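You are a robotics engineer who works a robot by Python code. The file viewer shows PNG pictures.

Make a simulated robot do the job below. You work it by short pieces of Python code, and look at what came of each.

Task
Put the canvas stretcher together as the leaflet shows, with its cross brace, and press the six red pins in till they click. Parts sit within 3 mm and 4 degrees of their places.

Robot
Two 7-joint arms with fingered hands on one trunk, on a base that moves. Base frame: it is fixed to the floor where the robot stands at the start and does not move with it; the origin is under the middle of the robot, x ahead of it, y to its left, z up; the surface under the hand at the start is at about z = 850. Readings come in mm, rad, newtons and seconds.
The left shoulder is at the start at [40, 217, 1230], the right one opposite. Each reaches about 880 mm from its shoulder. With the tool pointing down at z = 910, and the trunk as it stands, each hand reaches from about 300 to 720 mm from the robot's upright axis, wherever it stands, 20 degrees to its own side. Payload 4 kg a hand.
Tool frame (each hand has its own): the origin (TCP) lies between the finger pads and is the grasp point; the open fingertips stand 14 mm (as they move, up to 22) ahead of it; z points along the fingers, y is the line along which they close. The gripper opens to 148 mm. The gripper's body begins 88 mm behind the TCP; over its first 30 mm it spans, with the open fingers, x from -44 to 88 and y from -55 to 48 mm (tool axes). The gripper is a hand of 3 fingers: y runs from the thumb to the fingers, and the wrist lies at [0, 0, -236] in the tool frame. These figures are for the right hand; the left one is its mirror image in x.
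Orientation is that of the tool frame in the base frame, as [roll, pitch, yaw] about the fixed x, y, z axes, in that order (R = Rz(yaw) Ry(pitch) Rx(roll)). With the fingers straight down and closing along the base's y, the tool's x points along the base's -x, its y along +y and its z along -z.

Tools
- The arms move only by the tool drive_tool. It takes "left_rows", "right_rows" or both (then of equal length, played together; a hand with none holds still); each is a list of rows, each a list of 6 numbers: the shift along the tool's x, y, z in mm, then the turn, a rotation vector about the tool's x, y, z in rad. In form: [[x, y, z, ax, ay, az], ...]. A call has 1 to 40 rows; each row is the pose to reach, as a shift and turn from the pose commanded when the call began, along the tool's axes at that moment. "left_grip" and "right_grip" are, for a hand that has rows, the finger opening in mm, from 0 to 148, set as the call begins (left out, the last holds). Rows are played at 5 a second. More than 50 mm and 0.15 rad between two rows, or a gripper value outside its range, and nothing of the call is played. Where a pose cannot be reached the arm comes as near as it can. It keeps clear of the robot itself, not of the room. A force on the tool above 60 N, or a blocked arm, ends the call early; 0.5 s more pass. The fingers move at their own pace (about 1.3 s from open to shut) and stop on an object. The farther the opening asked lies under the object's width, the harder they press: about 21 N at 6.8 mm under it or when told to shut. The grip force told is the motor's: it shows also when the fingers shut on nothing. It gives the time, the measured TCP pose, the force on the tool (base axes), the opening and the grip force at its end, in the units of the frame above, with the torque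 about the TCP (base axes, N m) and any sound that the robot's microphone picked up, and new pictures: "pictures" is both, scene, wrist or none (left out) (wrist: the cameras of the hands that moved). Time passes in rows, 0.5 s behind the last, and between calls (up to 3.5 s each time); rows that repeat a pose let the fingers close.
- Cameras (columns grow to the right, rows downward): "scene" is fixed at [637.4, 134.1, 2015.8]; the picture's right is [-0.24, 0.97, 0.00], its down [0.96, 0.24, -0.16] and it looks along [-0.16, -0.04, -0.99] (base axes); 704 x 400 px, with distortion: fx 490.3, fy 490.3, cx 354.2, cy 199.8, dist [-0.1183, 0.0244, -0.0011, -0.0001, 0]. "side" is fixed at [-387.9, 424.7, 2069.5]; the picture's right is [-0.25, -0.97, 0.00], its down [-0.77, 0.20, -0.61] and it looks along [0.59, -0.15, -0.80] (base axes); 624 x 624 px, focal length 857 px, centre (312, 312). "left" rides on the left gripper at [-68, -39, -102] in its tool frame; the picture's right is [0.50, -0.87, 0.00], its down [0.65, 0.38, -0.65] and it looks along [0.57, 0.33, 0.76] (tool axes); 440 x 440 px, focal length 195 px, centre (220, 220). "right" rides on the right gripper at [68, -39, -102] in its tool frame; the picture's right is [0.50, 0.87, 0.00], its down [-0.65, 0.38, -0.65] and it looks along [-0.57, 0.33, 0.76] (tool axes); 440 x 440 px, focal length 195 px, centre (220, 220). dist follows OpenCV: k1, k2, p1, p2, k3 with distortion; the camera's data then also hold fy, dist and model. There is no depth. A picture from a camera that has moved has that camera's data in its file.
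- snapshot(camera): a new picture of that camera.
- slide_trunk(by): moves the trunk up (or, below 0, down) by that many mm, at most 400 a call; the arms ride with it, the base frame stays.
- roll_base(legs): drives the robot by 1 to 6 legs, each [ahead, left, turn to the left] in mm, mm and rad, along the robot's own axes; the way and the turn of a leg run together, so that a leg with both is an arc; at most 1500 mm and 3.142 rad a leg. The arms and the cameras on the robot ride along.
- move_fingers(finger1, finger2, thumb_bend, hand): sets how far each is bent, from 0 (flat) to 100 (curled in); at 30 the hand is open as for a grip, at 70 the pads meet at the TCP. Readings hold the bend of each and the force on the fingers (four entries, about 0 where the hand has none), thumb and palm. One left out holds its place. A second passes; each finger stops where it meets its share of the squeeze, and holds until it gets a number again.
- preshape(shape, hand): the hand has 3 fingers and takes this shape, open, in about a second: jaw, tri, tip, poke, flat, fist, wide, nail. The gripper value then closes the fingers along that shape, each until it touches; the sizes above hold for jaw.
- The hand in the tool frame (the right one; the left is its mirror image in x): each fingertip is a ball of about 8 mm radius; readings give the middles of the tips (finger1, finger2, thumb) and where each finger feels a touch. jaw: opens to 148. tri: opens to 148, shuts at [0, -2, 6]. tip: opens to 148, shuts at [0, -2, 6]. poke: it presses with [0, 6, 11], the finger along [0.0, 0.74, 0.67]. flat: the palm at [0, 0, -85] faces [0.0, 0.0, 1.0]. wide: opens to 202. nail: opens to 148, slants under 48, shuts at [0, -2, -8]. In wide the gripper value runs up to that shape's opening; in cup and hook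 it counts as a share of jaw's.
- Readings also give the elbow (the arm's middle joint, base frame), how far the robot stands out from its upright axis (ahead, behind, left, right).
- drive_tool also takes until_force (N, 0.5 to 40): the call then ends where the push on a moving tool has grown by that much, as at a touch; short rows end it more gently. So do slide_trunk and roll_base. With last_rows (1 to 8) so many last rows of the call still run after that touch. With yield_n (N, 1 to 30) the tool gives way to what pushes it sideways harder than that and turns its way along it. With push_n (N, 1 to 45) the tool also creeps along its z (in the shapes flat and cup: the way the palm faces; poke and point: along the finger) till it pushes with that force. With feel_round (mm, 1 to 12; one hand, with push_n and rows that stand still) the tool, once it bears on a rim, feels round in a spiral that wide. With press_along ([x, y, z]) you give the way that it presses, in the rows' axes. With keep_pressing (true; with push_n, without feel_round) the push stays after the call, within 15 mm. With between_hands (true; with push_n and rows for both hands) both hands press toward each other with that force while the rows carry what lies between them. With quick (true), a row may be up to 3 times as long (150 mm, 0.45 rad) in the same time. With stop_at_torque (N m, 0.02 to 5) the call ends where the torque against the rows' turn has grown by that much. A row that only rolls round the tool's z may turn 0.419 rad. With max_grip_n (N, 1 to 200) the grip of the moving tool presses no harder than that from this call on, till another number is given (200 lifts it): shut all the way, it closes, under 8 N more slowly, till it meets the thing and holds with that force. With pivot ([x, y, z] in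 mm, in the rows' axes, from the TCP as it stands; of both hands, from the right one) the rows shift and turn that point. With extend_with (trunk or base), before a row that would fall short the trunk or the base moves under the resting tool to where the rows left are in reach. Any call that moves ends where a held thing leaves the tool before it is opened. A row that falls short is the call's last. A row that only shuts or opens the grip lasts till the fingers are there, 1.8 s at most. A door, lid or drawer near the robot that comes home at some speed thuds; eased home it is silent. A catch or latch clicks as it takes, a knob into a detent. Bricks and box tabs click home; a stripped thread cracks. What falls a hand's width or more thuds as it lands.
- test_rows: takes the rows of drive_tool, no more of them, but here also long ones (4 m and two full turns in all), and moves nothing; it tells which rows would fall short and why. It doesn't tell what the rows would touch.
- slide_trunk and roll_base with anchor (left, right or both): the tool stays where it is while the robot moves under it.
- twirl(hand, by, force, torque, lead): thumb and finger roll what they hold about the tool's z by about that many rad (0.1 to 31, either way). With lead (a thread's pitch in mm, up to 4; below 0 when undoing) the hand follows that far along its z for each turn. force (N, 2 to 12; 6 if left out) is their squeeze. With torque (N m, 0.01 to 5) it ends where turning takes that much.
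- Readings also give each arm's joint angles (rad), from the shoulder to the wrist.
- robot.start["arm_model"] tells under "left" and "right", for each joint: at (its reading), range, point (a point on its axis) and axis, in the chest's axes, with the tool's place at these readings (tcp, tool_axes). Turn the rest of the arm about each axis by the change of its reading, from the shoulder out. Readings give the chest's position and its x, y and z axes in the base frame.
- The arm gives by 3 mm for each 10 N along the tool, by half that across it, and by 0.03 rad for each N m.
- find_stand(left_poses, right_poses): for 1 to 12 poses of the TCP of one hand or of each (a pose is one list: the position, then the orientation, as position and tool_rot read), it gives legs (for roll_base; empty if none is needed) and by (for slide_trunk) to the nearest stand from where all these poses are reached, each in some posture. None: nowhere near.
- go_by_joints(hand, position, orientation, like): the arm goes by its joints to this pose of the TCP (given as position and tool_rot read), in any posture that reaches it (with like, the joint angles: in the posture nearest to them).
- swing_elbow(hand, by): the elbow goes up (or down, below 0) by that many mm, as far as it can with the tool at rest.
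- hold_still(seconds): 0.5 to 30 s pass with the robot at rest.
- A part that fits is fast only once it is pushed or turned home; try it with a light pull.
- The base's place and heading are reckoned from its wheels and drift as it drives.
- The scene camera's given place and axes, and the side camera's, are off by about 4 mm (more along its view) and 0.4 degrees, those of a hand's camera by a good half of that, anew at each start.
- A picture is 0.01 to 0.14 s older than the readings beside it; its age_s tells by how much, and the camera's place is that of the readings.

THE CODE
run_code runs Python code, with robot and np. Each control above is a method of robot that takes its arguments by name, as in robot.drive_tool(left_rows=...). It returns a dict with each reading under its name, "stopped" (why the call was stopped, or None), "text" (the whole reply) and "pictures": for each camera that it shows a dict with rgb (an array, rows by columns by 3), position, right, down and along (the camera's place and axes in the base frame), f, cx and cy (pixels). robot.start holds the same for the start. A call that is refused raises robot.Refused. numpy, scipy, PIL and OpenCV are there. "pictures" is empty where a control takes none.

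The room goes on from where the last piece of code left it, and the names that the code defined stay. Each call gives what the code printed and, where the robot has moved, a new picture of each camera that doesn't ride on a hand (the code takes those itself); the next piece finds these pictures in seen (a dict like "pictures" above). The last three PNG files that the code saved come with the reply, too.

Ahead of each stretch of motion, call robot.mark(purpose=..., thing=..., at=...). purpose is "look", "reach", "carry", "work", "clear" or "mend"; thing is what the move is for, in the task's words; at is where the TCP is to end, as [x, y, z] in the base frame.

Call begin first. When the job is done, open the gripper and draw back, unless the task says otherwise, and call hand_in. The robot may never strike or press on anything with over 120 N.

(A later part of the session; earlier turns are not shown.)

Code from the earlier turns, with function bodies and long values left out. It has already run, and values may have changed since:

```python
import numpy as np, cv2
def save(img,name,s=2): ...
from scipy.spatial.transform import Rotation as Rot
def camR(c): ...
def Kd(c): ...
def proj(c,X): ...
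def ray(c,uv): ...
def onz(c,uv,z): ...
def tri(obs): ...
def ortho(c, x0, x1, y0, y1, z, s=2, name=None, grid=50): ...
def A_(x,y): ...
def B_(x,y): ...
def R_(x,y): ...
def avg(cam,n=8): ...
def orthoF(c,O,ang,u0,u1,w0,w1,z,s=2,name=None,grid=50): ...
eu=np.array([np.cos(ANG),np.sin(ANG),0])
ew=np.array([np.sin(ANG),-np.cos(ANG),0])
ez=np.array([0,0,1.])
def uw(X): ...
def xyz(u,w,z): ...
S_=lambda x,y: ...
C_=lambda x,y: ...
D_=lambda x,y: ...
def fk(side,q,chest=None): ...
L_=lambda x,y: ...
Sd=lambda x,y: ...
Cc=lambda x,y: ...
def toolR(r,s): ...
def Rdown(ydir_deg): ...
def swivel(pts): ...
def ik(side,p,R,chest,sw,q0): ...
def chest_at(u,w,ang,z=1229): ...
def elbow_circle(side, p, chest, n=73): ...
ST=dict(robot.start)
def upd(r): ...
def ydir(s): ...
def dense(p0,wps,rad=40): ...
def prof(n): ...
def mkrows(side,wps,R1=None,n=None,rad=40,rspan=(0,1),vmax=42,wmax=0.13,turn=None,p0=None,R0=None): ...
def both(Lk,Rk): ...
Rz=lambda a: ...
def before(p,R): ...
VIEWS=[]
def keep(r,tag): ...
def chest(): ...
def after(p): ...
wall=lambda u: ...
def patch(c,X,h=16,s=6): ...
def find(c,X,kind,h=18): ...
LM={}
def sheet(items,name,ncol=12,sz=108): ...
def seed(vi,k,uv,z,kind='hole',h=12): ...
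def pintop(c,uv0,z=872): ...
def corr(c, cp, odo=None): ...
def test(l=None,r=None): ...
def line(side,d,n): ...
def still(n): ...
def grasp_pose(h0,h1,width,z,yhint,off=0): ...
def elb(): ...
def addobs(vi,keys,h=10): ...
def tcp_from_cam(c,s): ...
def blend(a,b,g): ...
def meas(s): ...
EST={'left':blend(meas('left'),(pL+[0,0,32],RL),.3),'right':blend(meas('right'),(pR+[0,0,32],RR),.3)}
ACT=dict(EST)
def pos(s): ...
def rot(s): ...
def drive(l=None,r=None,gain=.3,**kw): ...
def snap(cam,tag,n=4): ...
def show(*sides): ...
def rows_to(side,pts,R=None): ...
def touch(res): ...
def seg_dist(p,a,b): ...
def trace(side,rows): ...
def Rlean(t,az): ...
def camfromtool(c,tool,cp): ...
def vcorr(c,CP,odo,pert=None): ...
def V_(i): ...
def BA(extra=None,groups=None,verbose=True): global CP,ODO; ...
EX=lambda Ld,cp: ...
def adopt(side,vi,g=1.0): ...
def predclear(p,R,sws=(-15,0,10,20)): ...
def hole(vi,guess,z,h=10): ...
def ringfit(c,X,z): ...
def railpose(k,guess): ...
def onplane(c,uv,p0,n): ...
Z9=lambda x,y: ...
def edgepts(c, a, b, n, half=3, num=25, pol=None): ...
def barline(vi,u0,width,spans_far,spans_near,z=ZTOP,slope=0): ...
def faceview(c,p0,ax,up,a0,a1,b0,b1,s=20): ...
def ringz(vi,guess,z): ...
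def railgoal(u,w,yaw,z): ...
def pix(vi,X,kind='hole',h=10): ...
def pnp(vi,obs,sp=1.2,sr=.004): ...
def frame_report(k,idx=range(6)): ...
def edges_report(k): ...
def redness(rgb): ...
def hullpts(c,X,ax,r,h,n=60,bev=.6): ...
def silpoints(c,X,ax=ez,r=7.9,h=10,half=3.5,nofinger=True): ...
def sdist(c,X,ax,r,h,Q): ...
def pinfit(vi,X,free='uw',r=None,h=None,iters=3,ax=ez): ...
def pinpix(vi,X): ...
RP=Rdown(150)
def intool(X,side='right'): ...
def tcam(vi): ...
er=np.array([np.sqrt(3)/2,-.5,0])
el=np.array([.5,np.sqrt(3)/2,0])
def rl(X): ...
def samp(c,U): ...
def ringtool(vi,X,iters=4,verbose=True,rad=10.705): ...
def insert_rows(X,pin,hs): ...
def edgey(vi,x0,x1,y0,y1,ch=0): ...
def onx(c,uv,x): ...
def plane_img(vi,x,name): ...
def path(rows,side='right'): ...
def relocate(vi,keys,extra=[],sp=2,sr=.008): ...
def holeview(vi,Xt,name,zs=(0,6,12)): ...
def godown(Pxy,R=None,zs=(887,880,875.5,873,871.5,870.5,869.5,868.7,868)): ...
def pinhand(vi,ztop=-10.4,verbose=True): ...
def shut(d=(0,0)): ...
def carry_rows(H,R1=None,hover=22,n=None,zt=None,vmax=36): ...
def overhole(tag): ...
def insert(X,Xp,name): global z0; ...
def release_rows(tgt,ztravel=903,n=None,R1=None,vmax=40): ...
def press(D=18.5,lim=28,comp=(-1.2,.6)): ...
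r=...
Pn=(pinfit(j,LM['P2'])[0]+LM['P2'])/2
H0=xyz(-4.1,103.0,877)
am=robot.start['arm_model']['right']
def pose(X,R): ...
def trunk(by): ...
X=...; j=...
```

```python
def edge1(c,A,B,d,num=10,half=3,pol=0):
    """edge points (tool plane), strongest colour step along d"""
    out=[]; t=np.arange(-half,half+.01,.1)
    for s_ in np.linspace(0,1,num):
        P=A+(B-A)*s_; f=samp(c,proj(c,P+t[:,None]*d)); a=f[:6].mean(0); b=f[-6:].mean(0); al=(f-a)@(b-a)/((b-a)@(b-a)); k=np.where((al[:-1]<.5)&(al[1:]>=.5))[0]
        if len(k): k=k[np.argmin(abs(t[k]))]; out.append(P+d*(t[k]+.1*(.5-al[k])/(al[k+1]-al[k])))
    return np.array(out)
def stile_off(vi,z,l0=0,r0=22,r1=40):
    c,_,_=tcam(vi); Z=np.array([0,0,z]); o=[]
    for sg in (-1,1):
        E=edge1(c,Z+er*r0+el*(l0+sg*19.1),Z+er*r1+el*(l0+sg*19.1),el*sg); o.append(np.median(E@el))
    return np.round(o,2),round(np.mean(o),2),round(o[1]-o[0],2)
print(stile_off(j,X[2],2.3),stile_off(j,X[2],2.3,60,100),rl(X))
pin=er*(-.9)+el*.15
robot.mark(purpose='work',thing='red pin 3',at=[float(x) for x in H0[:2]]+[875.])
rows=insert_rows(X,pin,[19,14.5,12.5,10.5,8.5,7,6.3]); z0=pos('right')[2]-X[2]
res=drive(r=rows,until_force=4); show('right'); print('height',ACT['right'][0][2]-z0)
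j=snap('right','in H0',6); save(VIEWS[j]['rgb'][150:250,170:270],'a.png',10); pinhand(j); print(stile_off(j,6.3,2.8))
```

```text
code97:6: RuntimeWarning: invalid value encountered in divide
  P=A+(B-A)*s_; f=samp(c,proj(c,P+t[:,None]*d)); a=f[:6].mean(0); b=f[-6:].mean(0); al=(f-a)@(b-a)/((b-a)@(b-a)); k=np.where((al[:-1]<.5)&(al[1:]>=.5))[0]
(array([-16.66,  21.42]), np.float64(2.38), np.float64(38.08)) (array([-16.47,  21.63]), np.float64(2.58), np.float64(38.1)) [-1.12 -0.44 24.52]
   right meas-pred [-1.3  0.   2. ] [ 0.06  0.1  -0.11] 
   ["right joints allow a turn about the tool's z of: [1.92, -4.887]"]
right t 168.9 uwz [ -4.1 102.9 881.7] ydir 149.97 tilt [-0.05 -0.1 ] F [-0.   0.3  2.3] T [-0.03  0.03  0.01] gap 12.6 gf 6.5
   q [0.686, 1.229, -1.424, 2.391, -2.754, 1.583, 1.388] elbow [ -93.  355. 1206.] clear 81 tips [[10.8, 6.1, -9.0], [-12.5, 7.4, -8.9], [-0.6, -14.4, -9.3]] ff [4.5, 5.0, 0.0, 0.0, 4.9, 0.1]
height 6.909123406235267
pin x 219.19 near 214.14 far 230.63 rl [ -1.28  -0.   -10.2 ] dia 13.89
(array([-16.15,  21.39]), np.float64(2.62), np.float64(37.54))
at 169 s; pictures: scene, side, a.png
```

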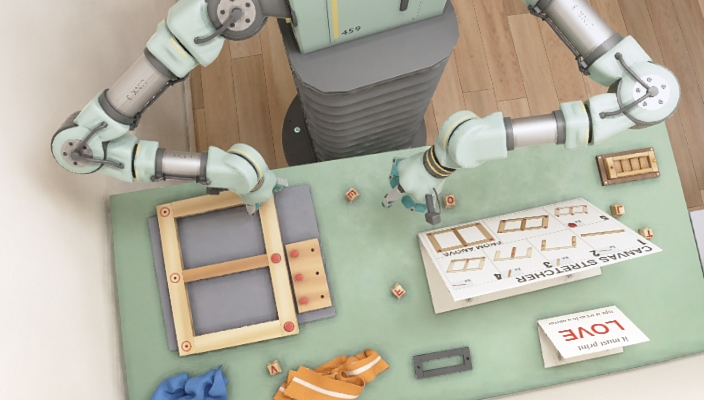

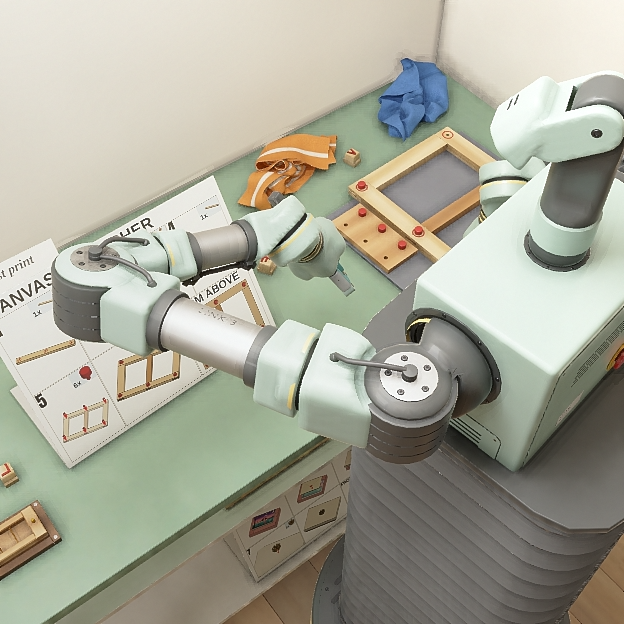

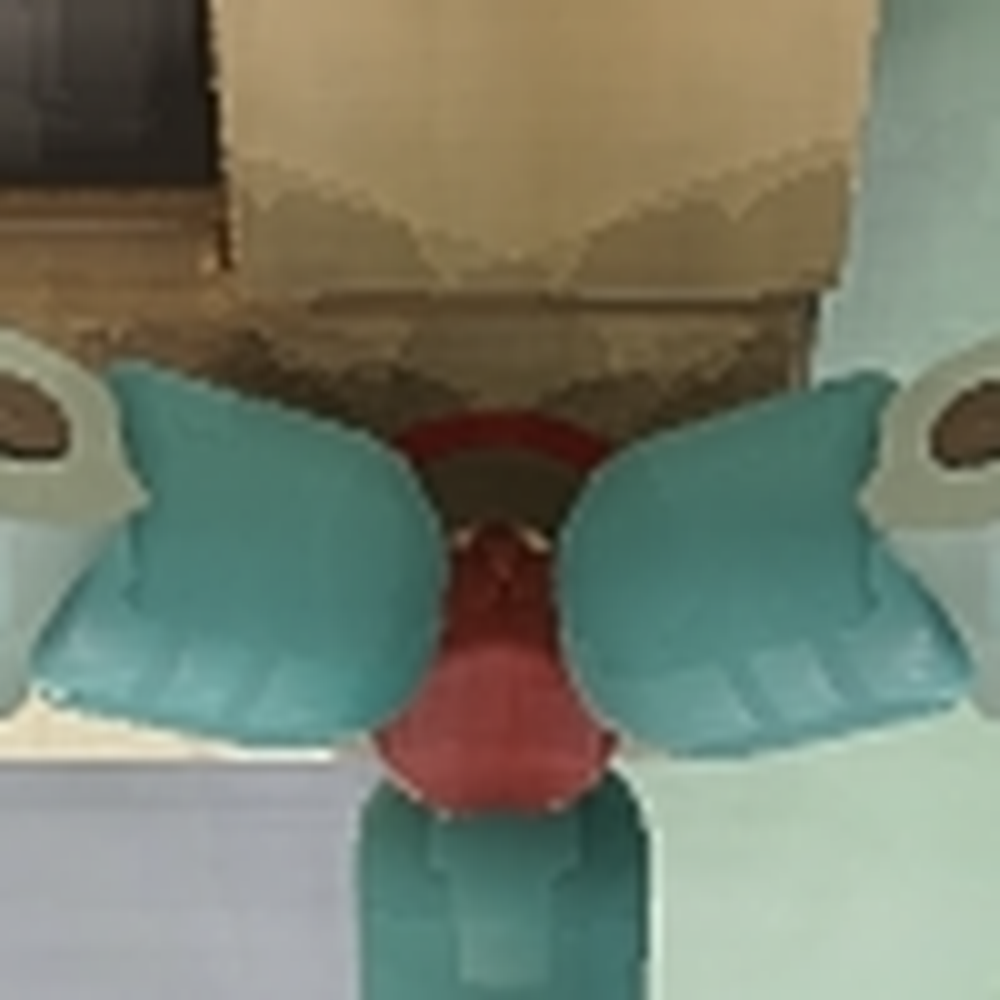

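```python
print(edgey(j,205,212,176,185)); print(edgey(j,172,186,221,230,2)); print(edgey(j,172,186,221,230,0)); print(edgey(j,218,222,188,208,1))
ct,p_,R__=tcam(j)
for z in (5,6,7,8,9): print(z,rl(onz(ct,(208,180.3),z)),rl(onz(ct,(179,225.4),z)),rl(onz(ct,(219.5,192.5),z)), stile_off(j,z,2.6))
print(robot.hold_still(seconds=0.5)['right_ft_force'])
save(VIEWS[j]['rgb'][190:215,205:235],'a.png',30)
```

```text
[(176, 114), (177, 113), (178, 118), (179, 87), (180, 85), (181, 92), (182, 106), (183, 100), (184, 92)]
[(221, 171), (222, 184), (223, 187), (224, 187), (225, 196), (226, 142), (227, 158), (228, 161), (229, 161)]
[(221, 171), (222, 205), (223, 221), (224, 223), (225, 222), (226, 150), (227, 155), (228, 155), (229, 154)]
[(188, 70), (189, 72), (190, 64), (191, 33), (192, 20), (193, 22), (194, 28), (195, 39), (196, 38), (197, 37), (198, 38), (199, 37), (200, 38), (201, 39), (202, 32), (203, 24), (204, 30), (205, 28), (206, 31), (207, 30)]
5 [20.29 -6.95  5.  ] [-17.47 -30.05   5.  ] [11.42  0.16  5.  ] (array([-15.93,  21.19]), np.float64(2.63), np.float64(37.12))
6 [19.73 -7.02  6.  ] [-18.38 -30.33   6.  ] [10.78  0.16  6.  ] (array([-16.08,  21.35]), np.float64(2.63), np.float64(37.43))
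7 [19.17 -7.09  7.  ] [-19.29 -30.62   7.  ] [10.14  0.16  7.  ] (array([-16.25,  21.54]), np.float64(2.65), np.float64(37.79))
8 [18.62 -7.16  8.  ] [-20.2 -30.9   8. ] [9.5  0.15 8.  ] (array([-16.4 ,  21.72]), np.float64(2.66), np.float64(38.12))
9 [18.06 -7.23  9.  ] [-21.11 -31.18   9.  ] [8.86 0.15 9.  ] (array([-16.5 ,  21.93]), np.float64(2.71), np.float64(38.43))
[0.2, 0.5, 3.6]
at 169 s; pictures: scene, side, a.png
```

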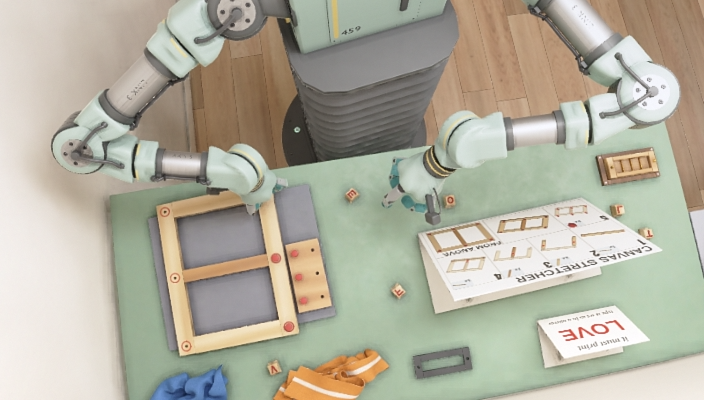

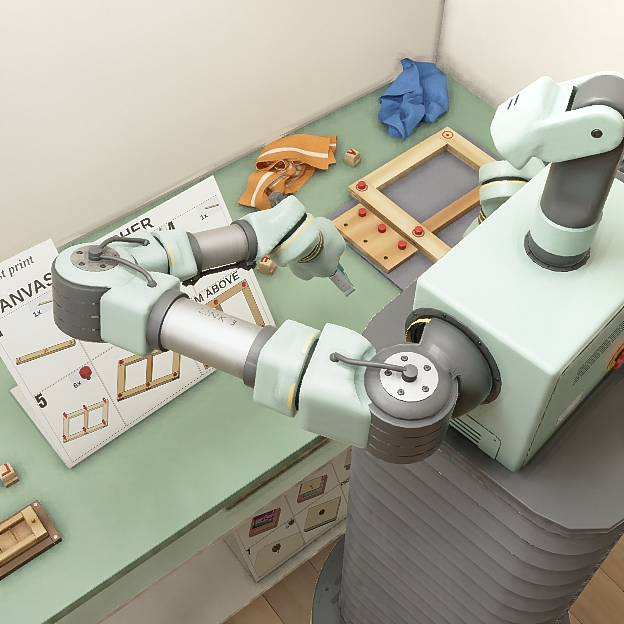

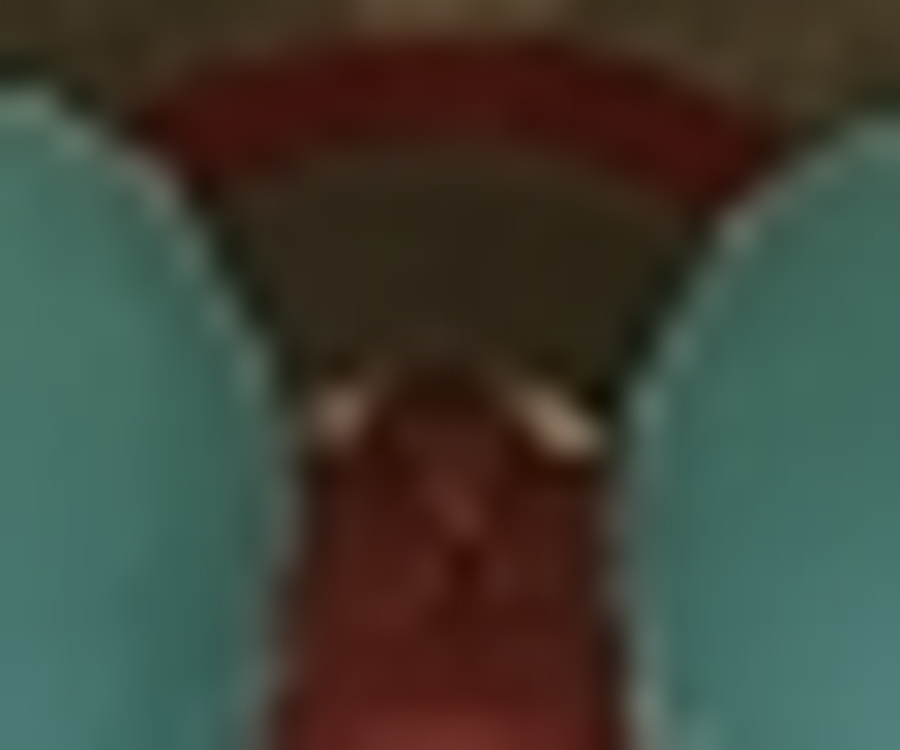

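```python
d=el*3.1+er*0.4
rows=np.array([[0,0,-.6,0,0,0],[0,0,-.6,0,0,0]]+[np.r_[d[:2]*f,-.6,0,0,0] for f in (.3,.65,1)])
res=drive(r=rows,right_grip=0,max_grip_n=14); show('right'); print('height',ACT['right'][0][2]-z0)
j=snap('right','in H0',6); save(VIEWS[j]['rgb'][150:250,170:270],'a.png',10); pinhand(j); print(stile_off(j,7.5,0.5))
k=snap('scene','drag',6); edges_report(k); frame_report(k,[3,4,5])
```

```text
right meas-pred [ 0.  -1.3 -0.6] [0.02 0.1  0.01] 
   ["right joints allow a turn about the tool's z of: [1.745, -4.887]"]
right t 170.7 uwz [ -7.2 102.9 882.2] ydir 149.97 tilt [-0.07 -0.12] F [ 1.2 -0.5  0.7] T [0.02 0.01 0.  ] gap 12.5 gf 13.7
   q [0.679, 1.23, -1.426, 2.398, -2.765, 1.583, 1.395] elbow [ -93.  351. 1207.] clear 84 tips [[10.8, 6.1, -9.0], [-11.7, 7.2, -8.3], [-0.2, -13.9, -8.8]] ff [10.4, 11.9, 0.0, 0.0, 11.9, 0.0]
height 7.336896315150966
pin x 219.50 near 214.11 far 230.58 rl [ -1.25   0.2  -10.2 ] dia 13.87
(array([-18.76,  19.62]), np.float64(0.43), np.float64(38.38))
near [[nan, 12.7], [-26.11, 12.53]] rail ends [nan, -25.5]
far [[292.85, 331.44], [293.72, 331.9]] rail ends [330.91, 331.29]
3 [ -6.46 345.1 ] 10.71 | 4 [152.79 344.8 ] 10.7 | 5 [311.86 344.81] 10.53 |
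at 171 s; pictures: scene, side, a.png
```

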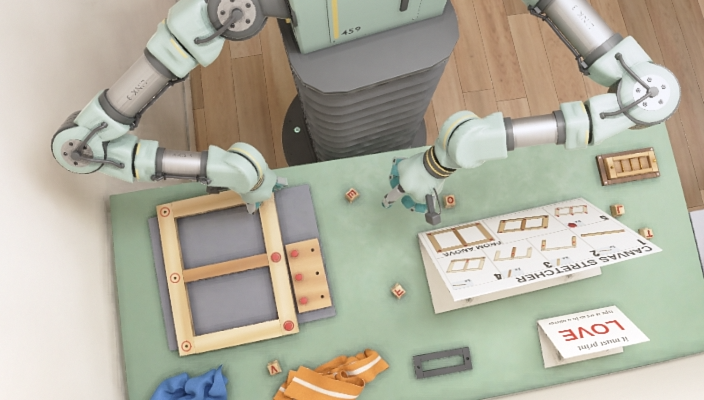

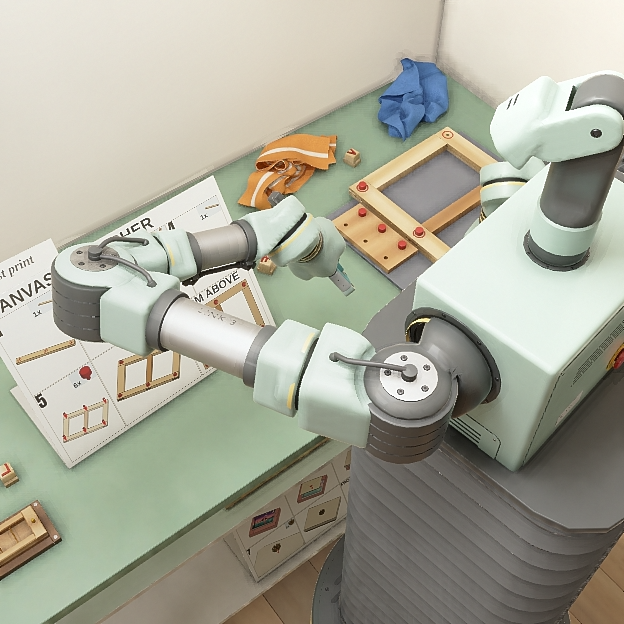

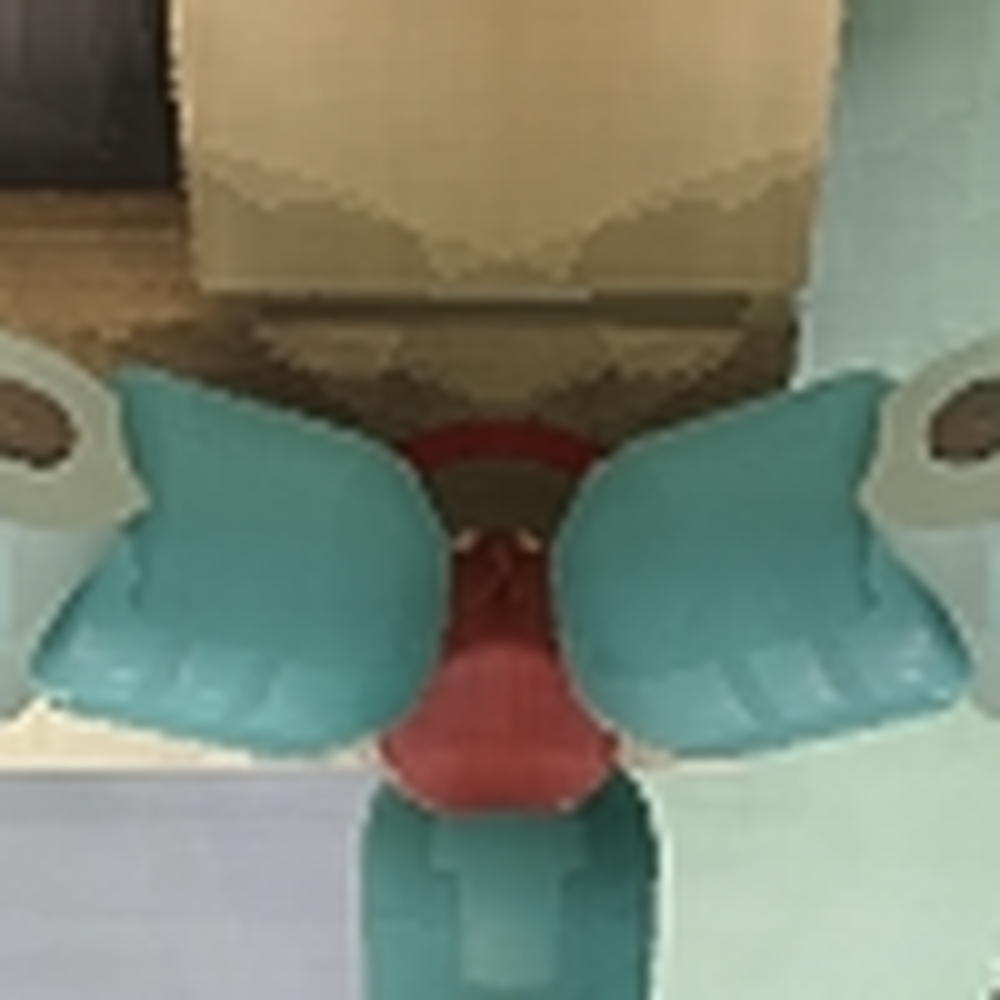

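```python
ct,p_,R__=tcam(j); print(edgey(j,205,230,176,186))
for z in (7,7.5,8): print(z,rl(onz(ct,(219,179.4),z)),rl(onz(ct,(219,182.2),z)),rl(onz(ct,(179,226.5),z)),rl(onz(ct,(219.5,193.6),z)))
d=er*1.7+el*.1
rows=np.array([np.r_[d[:2]*f,z,0,0,0] for f,z in ((.5,0),(1,0.2),(1,1),(1,2.2),(1,3.4),(1,4.4),(1,5.4))])
res=drive(r=rows,until_force=4); show('right'); print('height',ACT['right'][0][2]-z0)
j=snap('right','in H0',6); save(VIEWS[j]['rgb'][150:250,170:270],'a.png',10); pinhand(j); print(stile_off(j,5.5,0.5))
```

```text
[(176, 123), (177, 117), (178, 118), (179, 105), (180, 65), (181, 65), (182, 82), (183, 98), (184, 96), (185, 96)]
7 [19.82 -0.15  7.  ] [17.83 -0.16  7.  ] [-20.42 -30.77   7.  ] [9.28 0.15 7.  ]
7.5 [19.54 -0.16  7.5 ] [17.55 -0.16  7.5 ] [-20.88 -30.91   7.5 ] [8.96 0.15 7.5 ]
8 [19.27 -0.16  8.  ] [17.26 -0.16  8.  ] [-21.34 -31.06   8.  ] [8.63 0.15 8.  ]
   right meas-pred [-0.8 -0.3  4.4] [ 0.    0.13 -0.05] RESET
   ["right joints allow a turn about the tool's z of: [1.92, -4.887]", "stopped in row 6 (right hand): the force on the tool changed by as much as was asked; the commanded pose now lies on the row's line, as far along as the tool got"]
right t 172.4 uwz [ -8.1 104.3 881.1] ydir 149.92 tilt [-0.19 -0.18] F [-0.6 -0.3  0.2] T [0.03 0.   0.  ] gap 12.4 gf 14.0
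   q [0.672, 1.236, -1.424, 2.395, -2.763, 1.571, 1.393] elbow [ -92.  355. 1207.] clear 80 tips [[10.8, 6.1, -9.0], [-11.7, 7.2, -8.3], [-0.2, -13.9, -8.8]] ff [10.5, 12.4, 0.1, 0.1, 10.9, 0.0]
height 6.30539807470484
pin x 219.41 near 213.94 far 230.57 rl [ -1.18   0.14 -10.2 ] dia 14.0
(array([-19.21,  18.92]), np.float64(-0.15), np.float64(38.13))
at 172 s; pictures: scene, side, a.png
```

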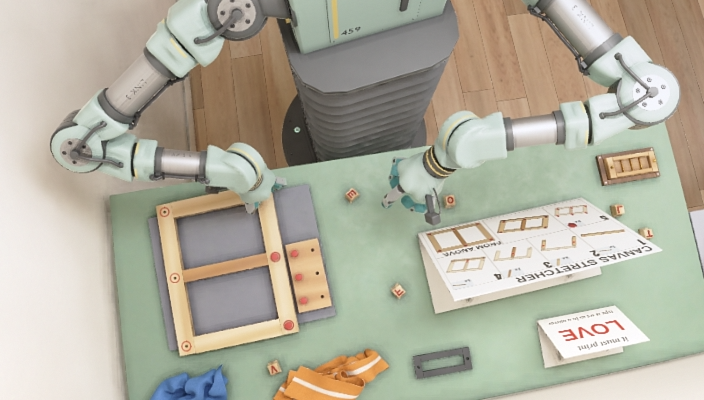

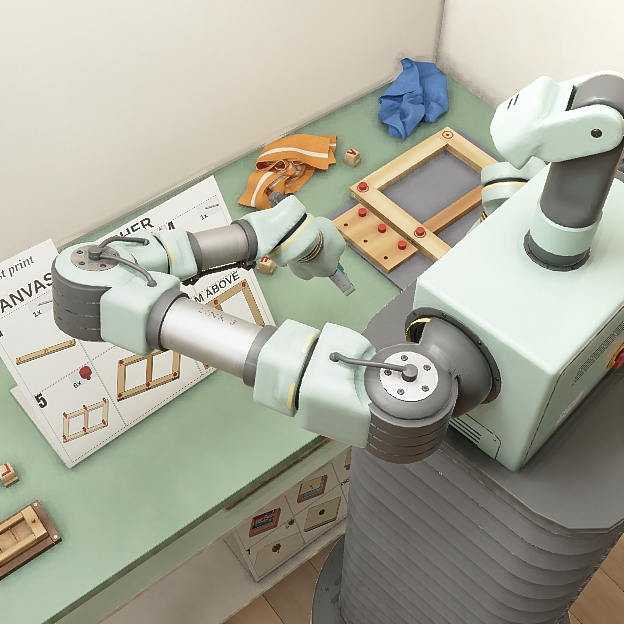

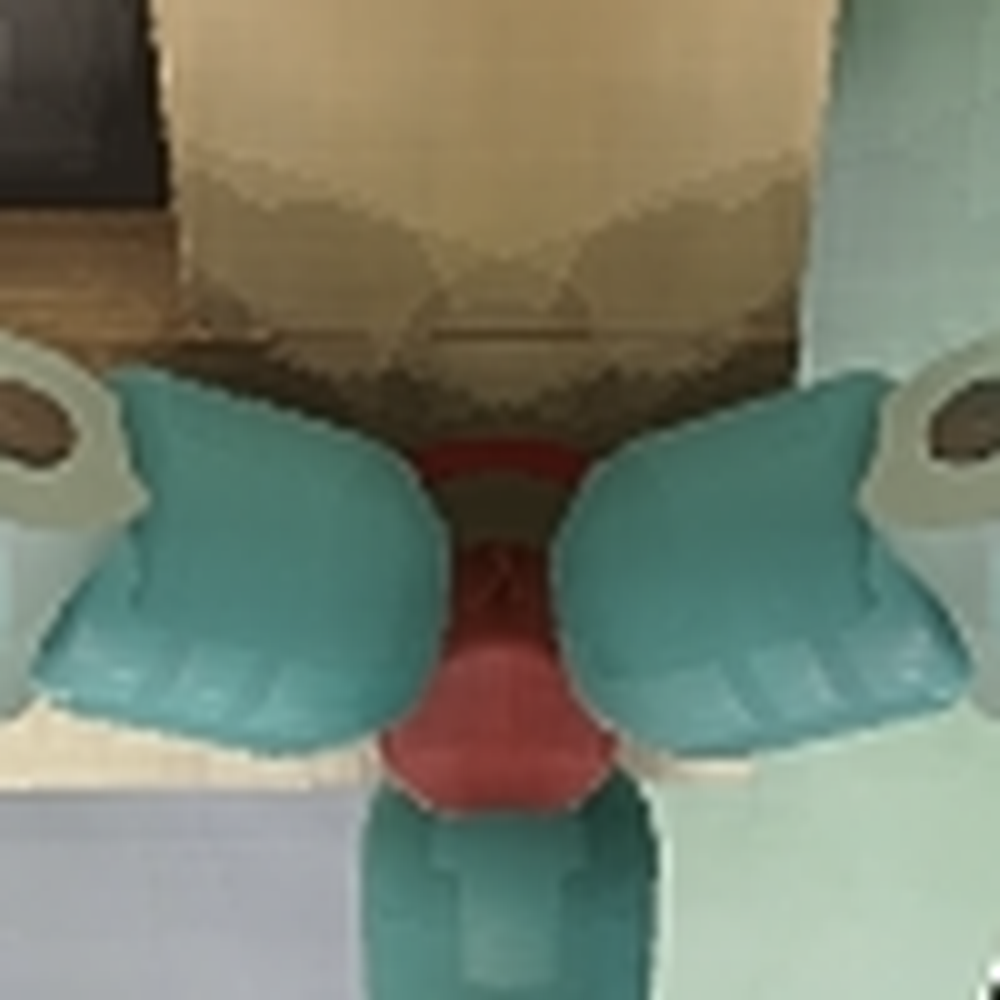

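```python
ok,j=press(D=17.5,comp=(-.5,.4)); print(ok)
```

```text
right meas-pred [ 1.5 -0.7  3.3] [ 0.14 -0.24  0.06] RESET
   ["right joints allow a turn about the tool's z of: [1.745, -4.887]", 'heard: snap']
right t 174.8 uwz [ -7.4 104.2 873. ] ydir 149.98 tilt [ 0.09 -0.2 ] F [-1.4  1.9 20.4] T [ 0.   -0.01 -0.01] gap 14.6 gf 13.5
   q [0.653, 1.229, -1.424, 2.37, -2.772, 1.546, 1.395] elbow [ -94.  356. 1206.] clear 80 tips [[9.6, 5.0, -10.3], [-12.6, 7.7, -10.2], [-0.2, -12.5, -9.6]] ff [18.2, 19.3, 0.1, 0.0, 18.3, 0.0]
['right_touch: [[7.3, 4.0, -9.0], [-8.2, 5.0, -8.7], [-1.4, -9.4, -8.6]]']
height -1.7959555967214555
True
at 175 s; pictures: scene, side, a.png
```

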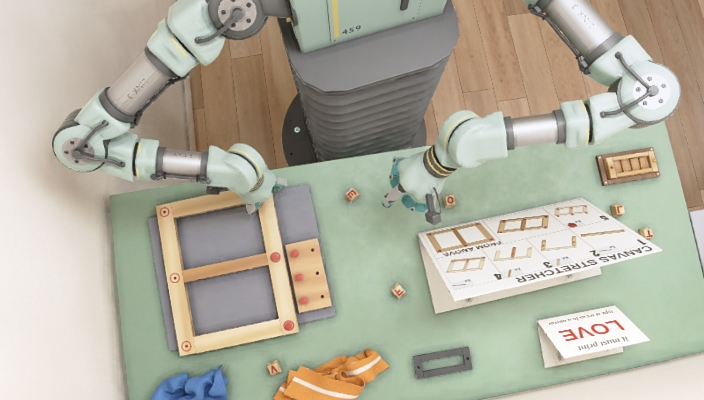

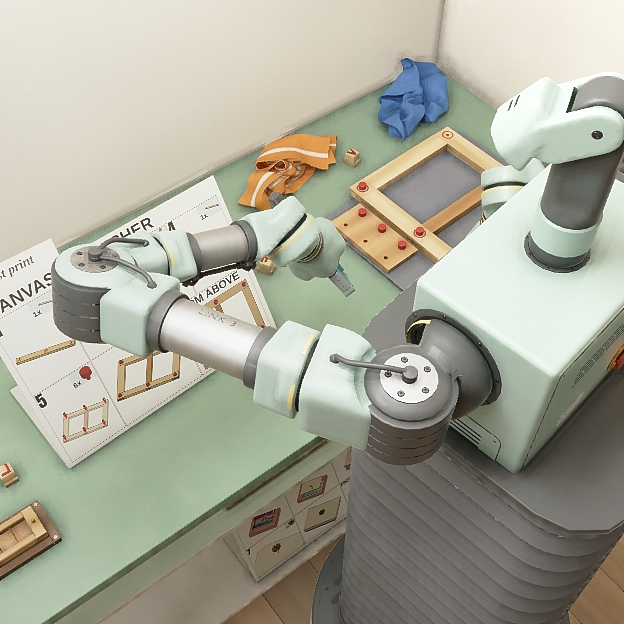

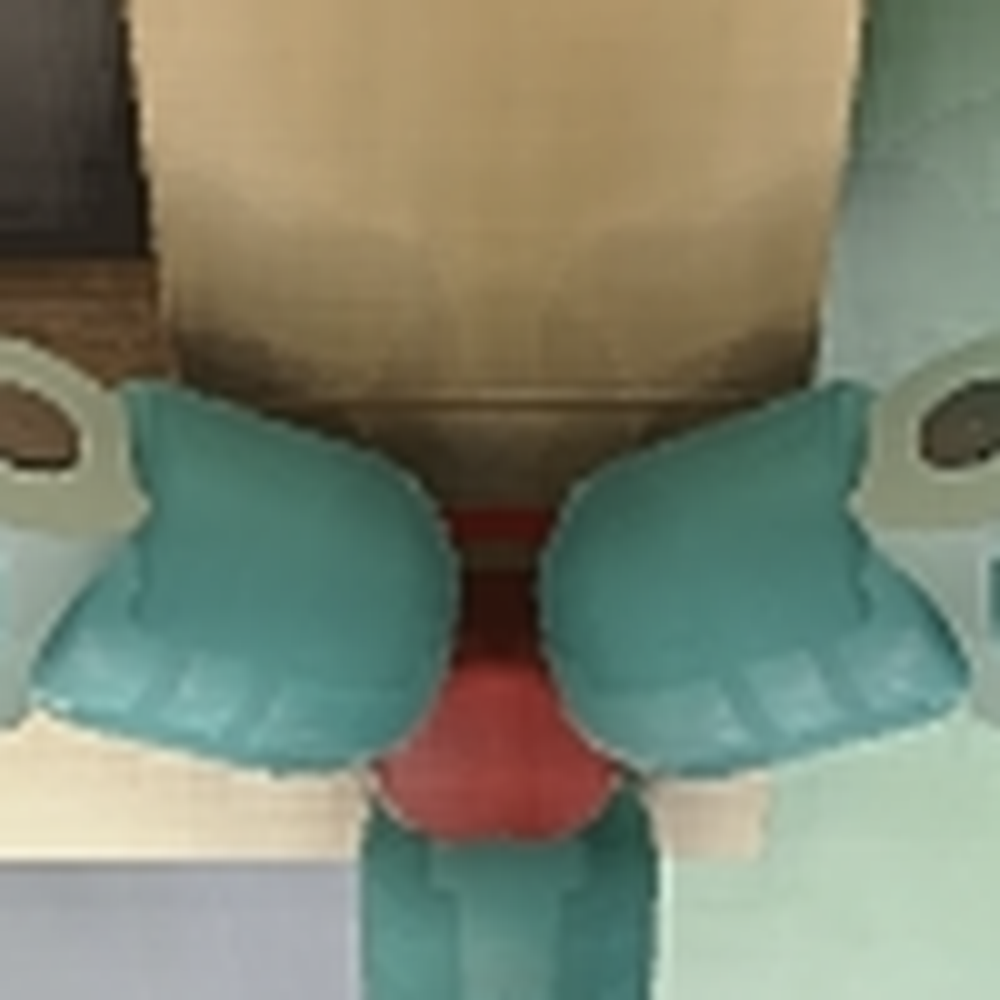

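```python
tgt=np.r_[LM['P1'][:2],896+85]
pa=ACT['right'][0]; p0,R0=EST['right']; pu=np.r_[p0[:2]*.6+pa[:2]*.4,pa[2]+0.3]
first=np.array([np.r_[R0.T@(pu-p0),0,0,0],np.r_[R0.T@(pu+ez*.7-p0),0,0,0]]); pu=pu+ez*.7
r2=mkrows('right',[np.r_[pu[:2],903],tgt],R1=RP,p0=pu,rad=12,vmax=34,rspan=(.15,1)); r2[:,:3]+=R0.T@(pu-p0)
rows=np.r_[first,r2]; print(path(rows))
if test(r=rows):
    robot.mark(purpose='reach',thing='red pin 4',at=[float(x) for x in tgt[:2]]+[870.])
    res=drive(r=rows,right_grip=18); show('right')
    trunk(-85); show('right')
    j=snap('right','over P1',6); print(j); save(VIEWS[j]['rgb'],'a.png',2.5)
    relocate(j,['P1','P3'],sr=.002); adopt('right',j); show('right')
    for k in ['P1','P3']:
        r=pinfit(j,LM[k]); print(k,uw(r[0]).round(2),uw(LM[k]).round(2),round(r[3],2),r[4])
    k=snap('scene','after pin3',6); edges_report(k); frame_report(k,[3,4,5])
```

```text
[[ -8.2 104.5 873.3]
 [ -8.2 104.5 874. ]
 [ -8.2 104.5 885.7]
 [  4.2 101.  909. ]
 [ 32.7  93.  922.8]
 [ 61.2  85.1 936.5]
 [ 89.7  77.1 950.3]
 [118.2  69.2 964.1]
 [143.3  62.1 976.2]
 [153.2  59.4 981. ]]
every row is in reach
   right meas-pred [ 1.5 -1.6  0.6] [-0.24 -0.29 -0.02] 
   ["right joints allow a turn about the tool's z of: [2.269, -4.363]"]
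right t 178.0 uwz [153.6  58.9 981.2] ydir 149.99 tilt [0.05 0.1 ] F [-0.7  0.1 -0.7] T [0.   0.02 0.03] gap 17.6 gf 0.0
   q [1.103, 0.984, -1.299, 2.068, -2.487, 1.934, 1.045] elbow [   7.  297. 1226.] clear 143 tips [[14.7, 7.6, -8.5], [-13.9, 8.1, -9.3], [0.5, -15.9, -7.5]] ff [0.0, 0.0, 0.1, 0.1, 0.0, 0.0]
None [ -1.4  -0.5 -83.8] []
   left [-1.3 -1.   1.2]
   right [ 1.3 -0.   0.6]
right t 179.9 uwz [154.4  58.9 896.5] ydir 149.95 tilt [0.11 0.23] F [ 0.1 -0.3  0.2] T [ 0.01  0.04 -0.03] gap 17.6 gf 0.1
   q [1.115, 0.988, -1.319, 2.068, -2.477, 1.913, 1.056] elbow [   9.  299. 1139.] clear 141 tips [[14.7, 7.6, -8.5], [-13.9, 8.1, -9.3], [0.5, -15.9, -7.5]] ff [0.0, 0.0, 0.1, 0.0, 0.0, 0.1]
109
pnp 109 [ 0.57 -0.09  0.06] [ 0. -0.  0.] [[-0.0, 0.0]]
pnp 109 [ 0.57 -0.09  0.06] [ 0. -0.  0.] [[-0.0, 0.0]]
right t 179.9 uwz [155.   58.8 896.6] ydir 149.95 tilt [0.11 0.23] F [ 0.1 -0.3  0.2] T [ 0.01  0.04 -0.03] gap 17.6 gf 0.1
   q [1.115, 0.988, -1.319, 2.068, -2.477, 1.913, 1.056] elbow [   9.  299. 1139.] clear 141 tips [[14.7, 7.6, -8.5], [-13.9, 8.1, -9.3], [0.5, -15.9, -7.5]] ff [0.0, 0.0, 0.1, 0.0, 0.0, 0.1]
P1 [153.18  59.39 880.56] [153.19  59.39 880.56] 0.28 41
Traceback (most recent call last):
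  File "code102", line 14, in <module>
    r=pinfit(j,LM[k]); print(k,uw(r[0]).round(2),uw(LM[k]).round(2),round(r[3],2),r[4])
                                  ~^^^
TypeError: 'NoneType' object is not subscriptable
at 180 s; pictures: scene, side, a.png
```

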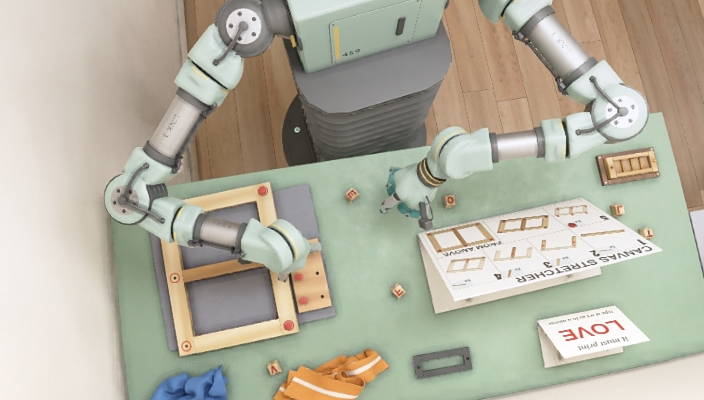

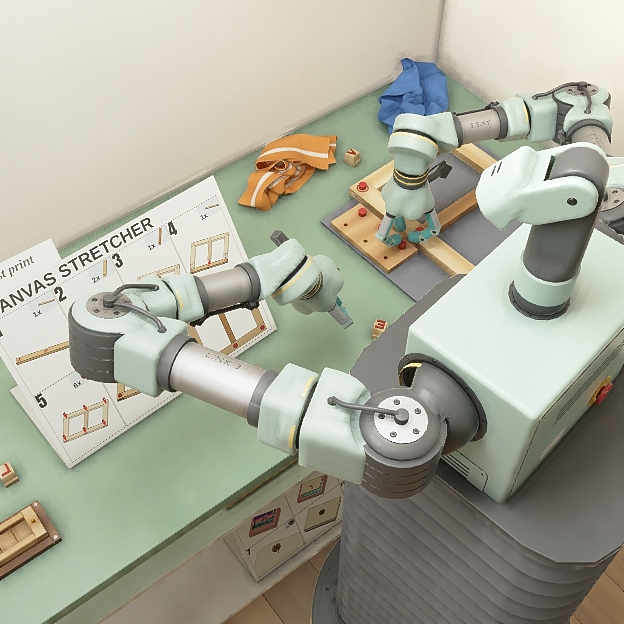

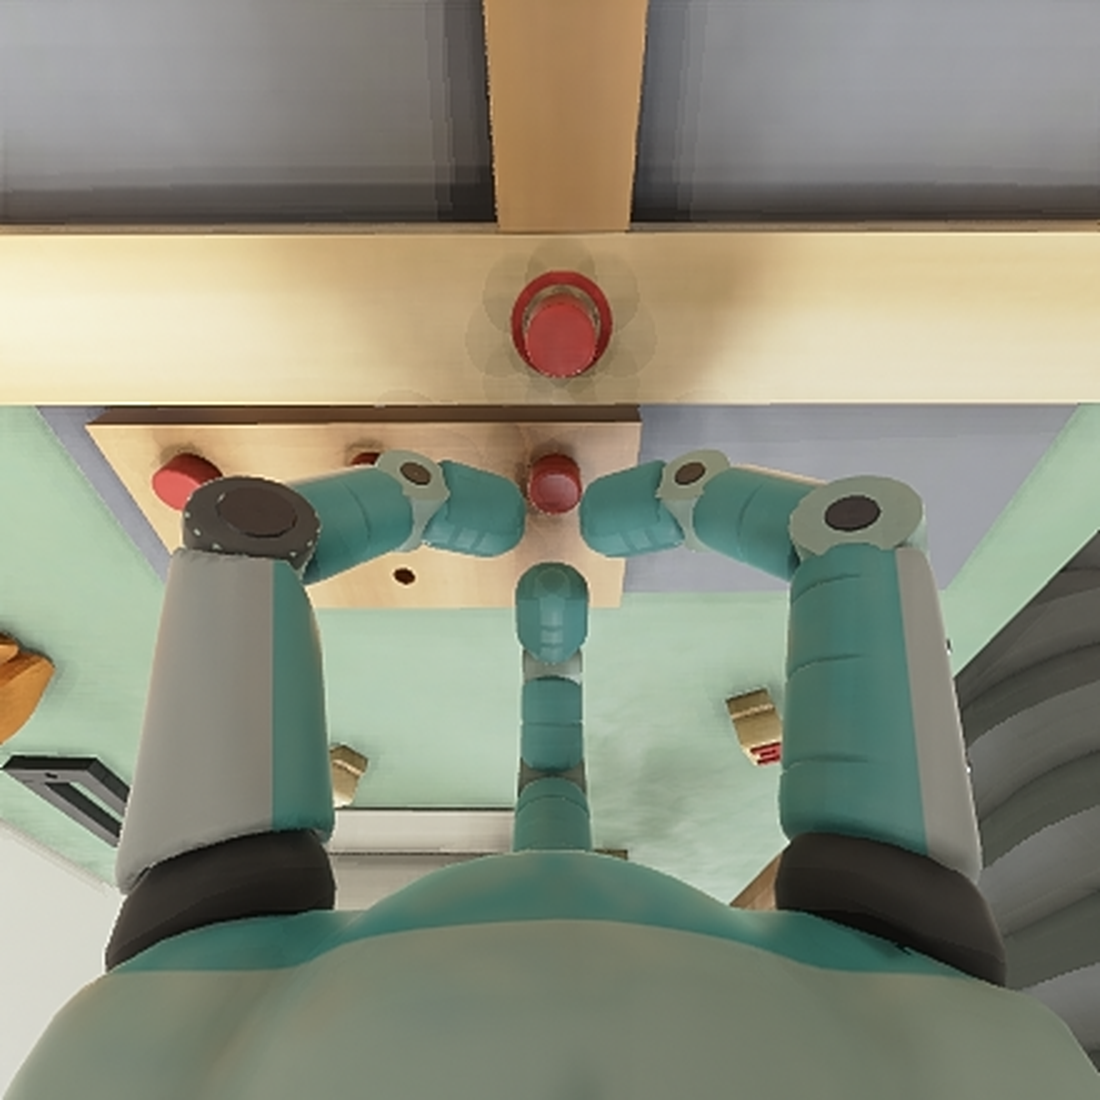

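```python
k=snap('scene','after pin3',6); edges_report(k); frame_report(k,[3,4,5])
r=pinfit(j,LM['P1'],'uwz'); print(uw(r[0]).round(2))
ct,p_,R__=tcam(j); zr=p_[2]-876.8
for l in (-50,0,50):
    Z=np.array([0,0,zr]); a=edge1(ct,Z+er*26+el*(l-8),Z+er*26+el*(l+8),-er); print(l,np.median(a@er).round(2))
Pn=LM['P1']-ew*0.6
rows=rows_to('right',[np.r_[Pn[:2],z] for z in (893,887,880,875.5,873,871.5,870.5,869.5,868.7,868)],RP)
res=drive(r=rows,until_force=2.0,right_grip=20); show('right'); touch(res)
j=snap('right','on P1',4); r=pinfit(j,LM['P1']); print(rl(intool(r[0])),r[3:]); save(VIEWS[j]['rgb'][140:270,140:300],'a.png',7)
```

```text
near [[-25.92, 12.04], [-25.59, nan]] rail ends [-26.08, nan]
far [[292.05, 330.6], [293.6, 331.84]] rail ends [330.41, 331.49]
Traceback (most recent call last):
  File "code103", line 2, in <module>
    k=snap('scene','after pin3',6); edges_report(k); frame_report(k,[3,4,5])
                                                     ~~~~~~~~~~~~^^^^^^^^^^^
  File "code62", line 5, in frame_report
    X=hole(k,xyz(*G[n_],0),ZTOP); Y,rad=ringfit(V_(k),X,ZTOP); out[n_]=Y; print(n_,uw(Y)[:2],round(rad,2),end=' | ')
                                        ~~~~~~~^^^^^^^^^^^^^^
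  File "code38", line 9, in ringfit
    X=np.r_[X[:2],z]
            ~^^^^
TypeError: 'NoneType' object is not subscriptable
at 180 s; pictures: none, as the robot has not moved
```

```python
frame_report(k,[4,5])
r=pinfit(j,LM['P1'],'uwz'); print(uw(r[0]).round(2))
ct,p_,R__=tcam(j); zr=p_[2]-876.8
for l in (-50,0,50):
    Z=np.array([0,0,zr]); a=edge1(ct,Z+er*26+el*(l-8),Z+er*26+el*(l+8),-er); print(l,np.median(a@er).round(2))
Pn=LM['P1']-ew*0.6
rows=rows_to('right',[np.r_[Pn[:2],z] for z in (893,887,880,875.5,873,871.5,870.5,869.5,868.7,868)],RP)
res=drive(r=rows,until_force=2.0,right_grip=20); show('right'); touch(res)
j=snap('right','on P1',4); save(VIEWS[j]['rgb'][140:270,140:300],'a.png',7); r=pinfit(j,LM['P1']); print(rl(intool(r[0])),r[3:])
```

```text
4 [152.76 345.39] 10.78 | 5 [311.88 344.84] 10.53 | 
[153.18  59.11 880.1 ]
-50 25.88
0 25.95
50 26.27
   right meas-pred [ 0.4 -1.   1.2] [0.18 0.   0.04] RESET
   ["right joints allow a turn about the tool's z of: [2.269, -4.538]", "stopped in row 10 (right hand): the force on the tool changed by as much as was asked; the commanded pose now lies on the row's line, as far along as the tool got"]
right t 182.7 uwz [153.3  58.  869.7] ydir 150.04 tilt [ 0.08 -0.17] F [-1.9  0.9  1.8] T [-0.03 -0.   -0.04] gap 19.6 gf 0.1
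   q [1.051, 0.981, -1.321, 2.039, -2.498, 1.847, 1.07] elbow [   5.  298. 1129.] clear 142 tips [[14.6, 8.9, -7.9], [-15.2, 9.3, -9.2], [0.0, -18.0, -8.9]] ff [1.3, 0.0, 0.1, 0.0, 0.7, 0.1]
['right_touch: [[14.4, 7.9, 0.5], -, [0.4, -17.9, -0.4]]']
[  0.71   0.72 -10.85] (np.float64(0.3966056796130096), 28)
at 183 s; pictures: scene, side, a.png
```

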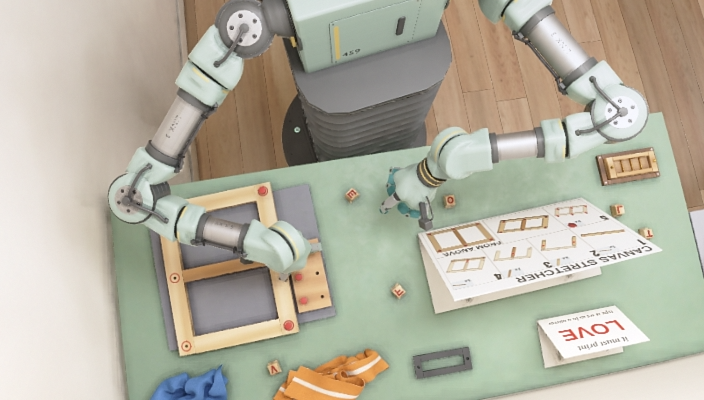

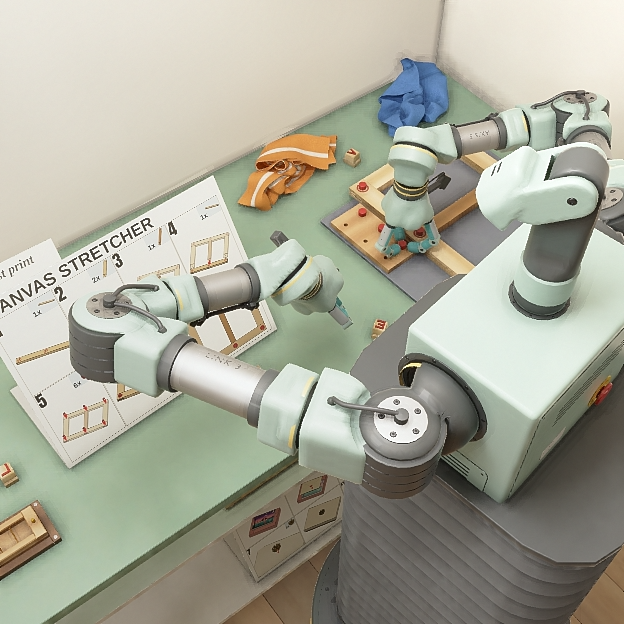

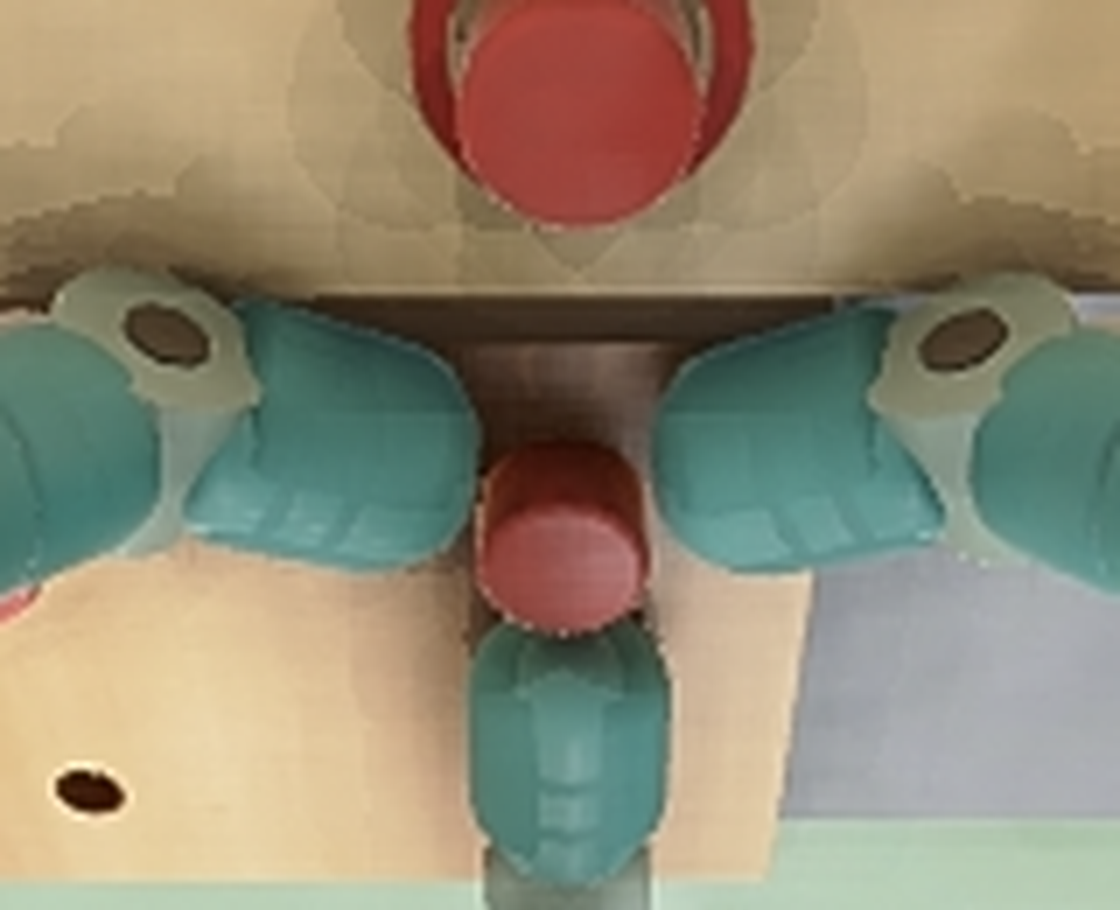

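```python
H3=xyz(-6.5,345.4,877)
d=er*(.2)+el*(.5)
if shut(d):
    rows=carry_rows(H3,vmax=42,zt=909); P_=path(rows); print(P_)
    cl=[min(x[1] for x in predclear(xyz(*q),RP,(-10,0,12))) for q in P_[5:]]; print(cl)
    if test(r=rows) and min(cl)>20:
        robot.mark(purpose='carry',thing='red pin 4',at=[float(x) for x in H3[:2]]+[885.])
        res=drive(r=rows); show('right'); touch(res)
        j,Xp,X=overhole('over H3'); save(VIEWS[j]['rgb'],'b.png',2.5)
```

```text
right meas-pred [-0.3 -0.1 -0.1] [ 0.07 -0.02 -0.08] RESET
   ["right joints allow a turn about the tool's z of: [2.269, -4.538]"]
right t 183.8 uwz [152.7  58.  869.1] ydir 149.95 tilt [ 0.13 -0.22] F [0.3 0.  0.6] T [ 0.01 -0.    0.  ] gap 13.3 gf 5.8
   q [1.047, 0.981, -1.321, 2.04, -2.499, 1.845, 1.073] elbow [   3.  299. 1128.] clear 141 tips [[12.0, 5.9, -9.3], [-12.1, 7.4, -9.3], [0.4, -14.8, -10.1]] ff [5.4, 6.1, 0.1, 0.0, 4.5, 0.1]
['right_touch: [[7.0, 3.6, -8.2], [-7.3, 4.3, -8.2], [-1.6, -7.7, -9.0]]']
[[152.7  58.  872.6]
 [152.7  58.  878.6]
 [152.7  58.  886.6]
 [152.7  58.  897.4]
 [143.   75.5 909. ]
 [124.1 109.6 909. ]
 [104.8 144.5 909. ]
 [ 85.4 179.5 909. ]
 [ 66.  214.5 909. ]
 [ 46.7 249.4 909. ]
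 [ 27.3 284.4 909. ]
 [  8.5 318.3 909. ]
 [ -5.1 342.9 908.2]
 [ -6.5 345.4 899. ]]
[99, 76, 58, 44, 34, 30, 29, 30, 30]
every row is in reach
   right meas-pred [-1.6  0.5  0.5] [-0.11  0.45 -0.01] 
   ["right joints allow a turn about the tool's z of: [2.443, -3.665]"]
right t 187.1 uwz [ -7.  345.6 899.2] ydir 150.00 tilt [-0.14 -0.03] F [0.4 0.1 0.5] T [ 0.02 -0.    0.01] gap 13.3 gf 6.3
   q [0.904, 1.85, -1.45, 2.051, -1.997, 1.211, 0.531] elbow [-242.  392. 1284.] clear 36 tips [[12.0, 5.9, -9.3], [-12.1, 7.4, -9.3], [0.4, -14.8, -10.1]] ff [4.7, 5.1, 0.1, 0.0, 4.5, 0.0]
['right_touch: [[6.0, 4.2, -8.5], [-7.3, 4.0, -9.3], [-0.5, -7.8, -8.9]]']
pin x 219.62 near 213.05 far 229.62 rl [ -0.4    0.27 -10.2 ] dia 13.83
ring rl [-1.23 -1.14 24.01] rh 3.31 n 32 72 rms 0.06 uwz [ -5.89 344.32 875.15]
at 187 s; pictures: scene, side, a.png, b.png
```

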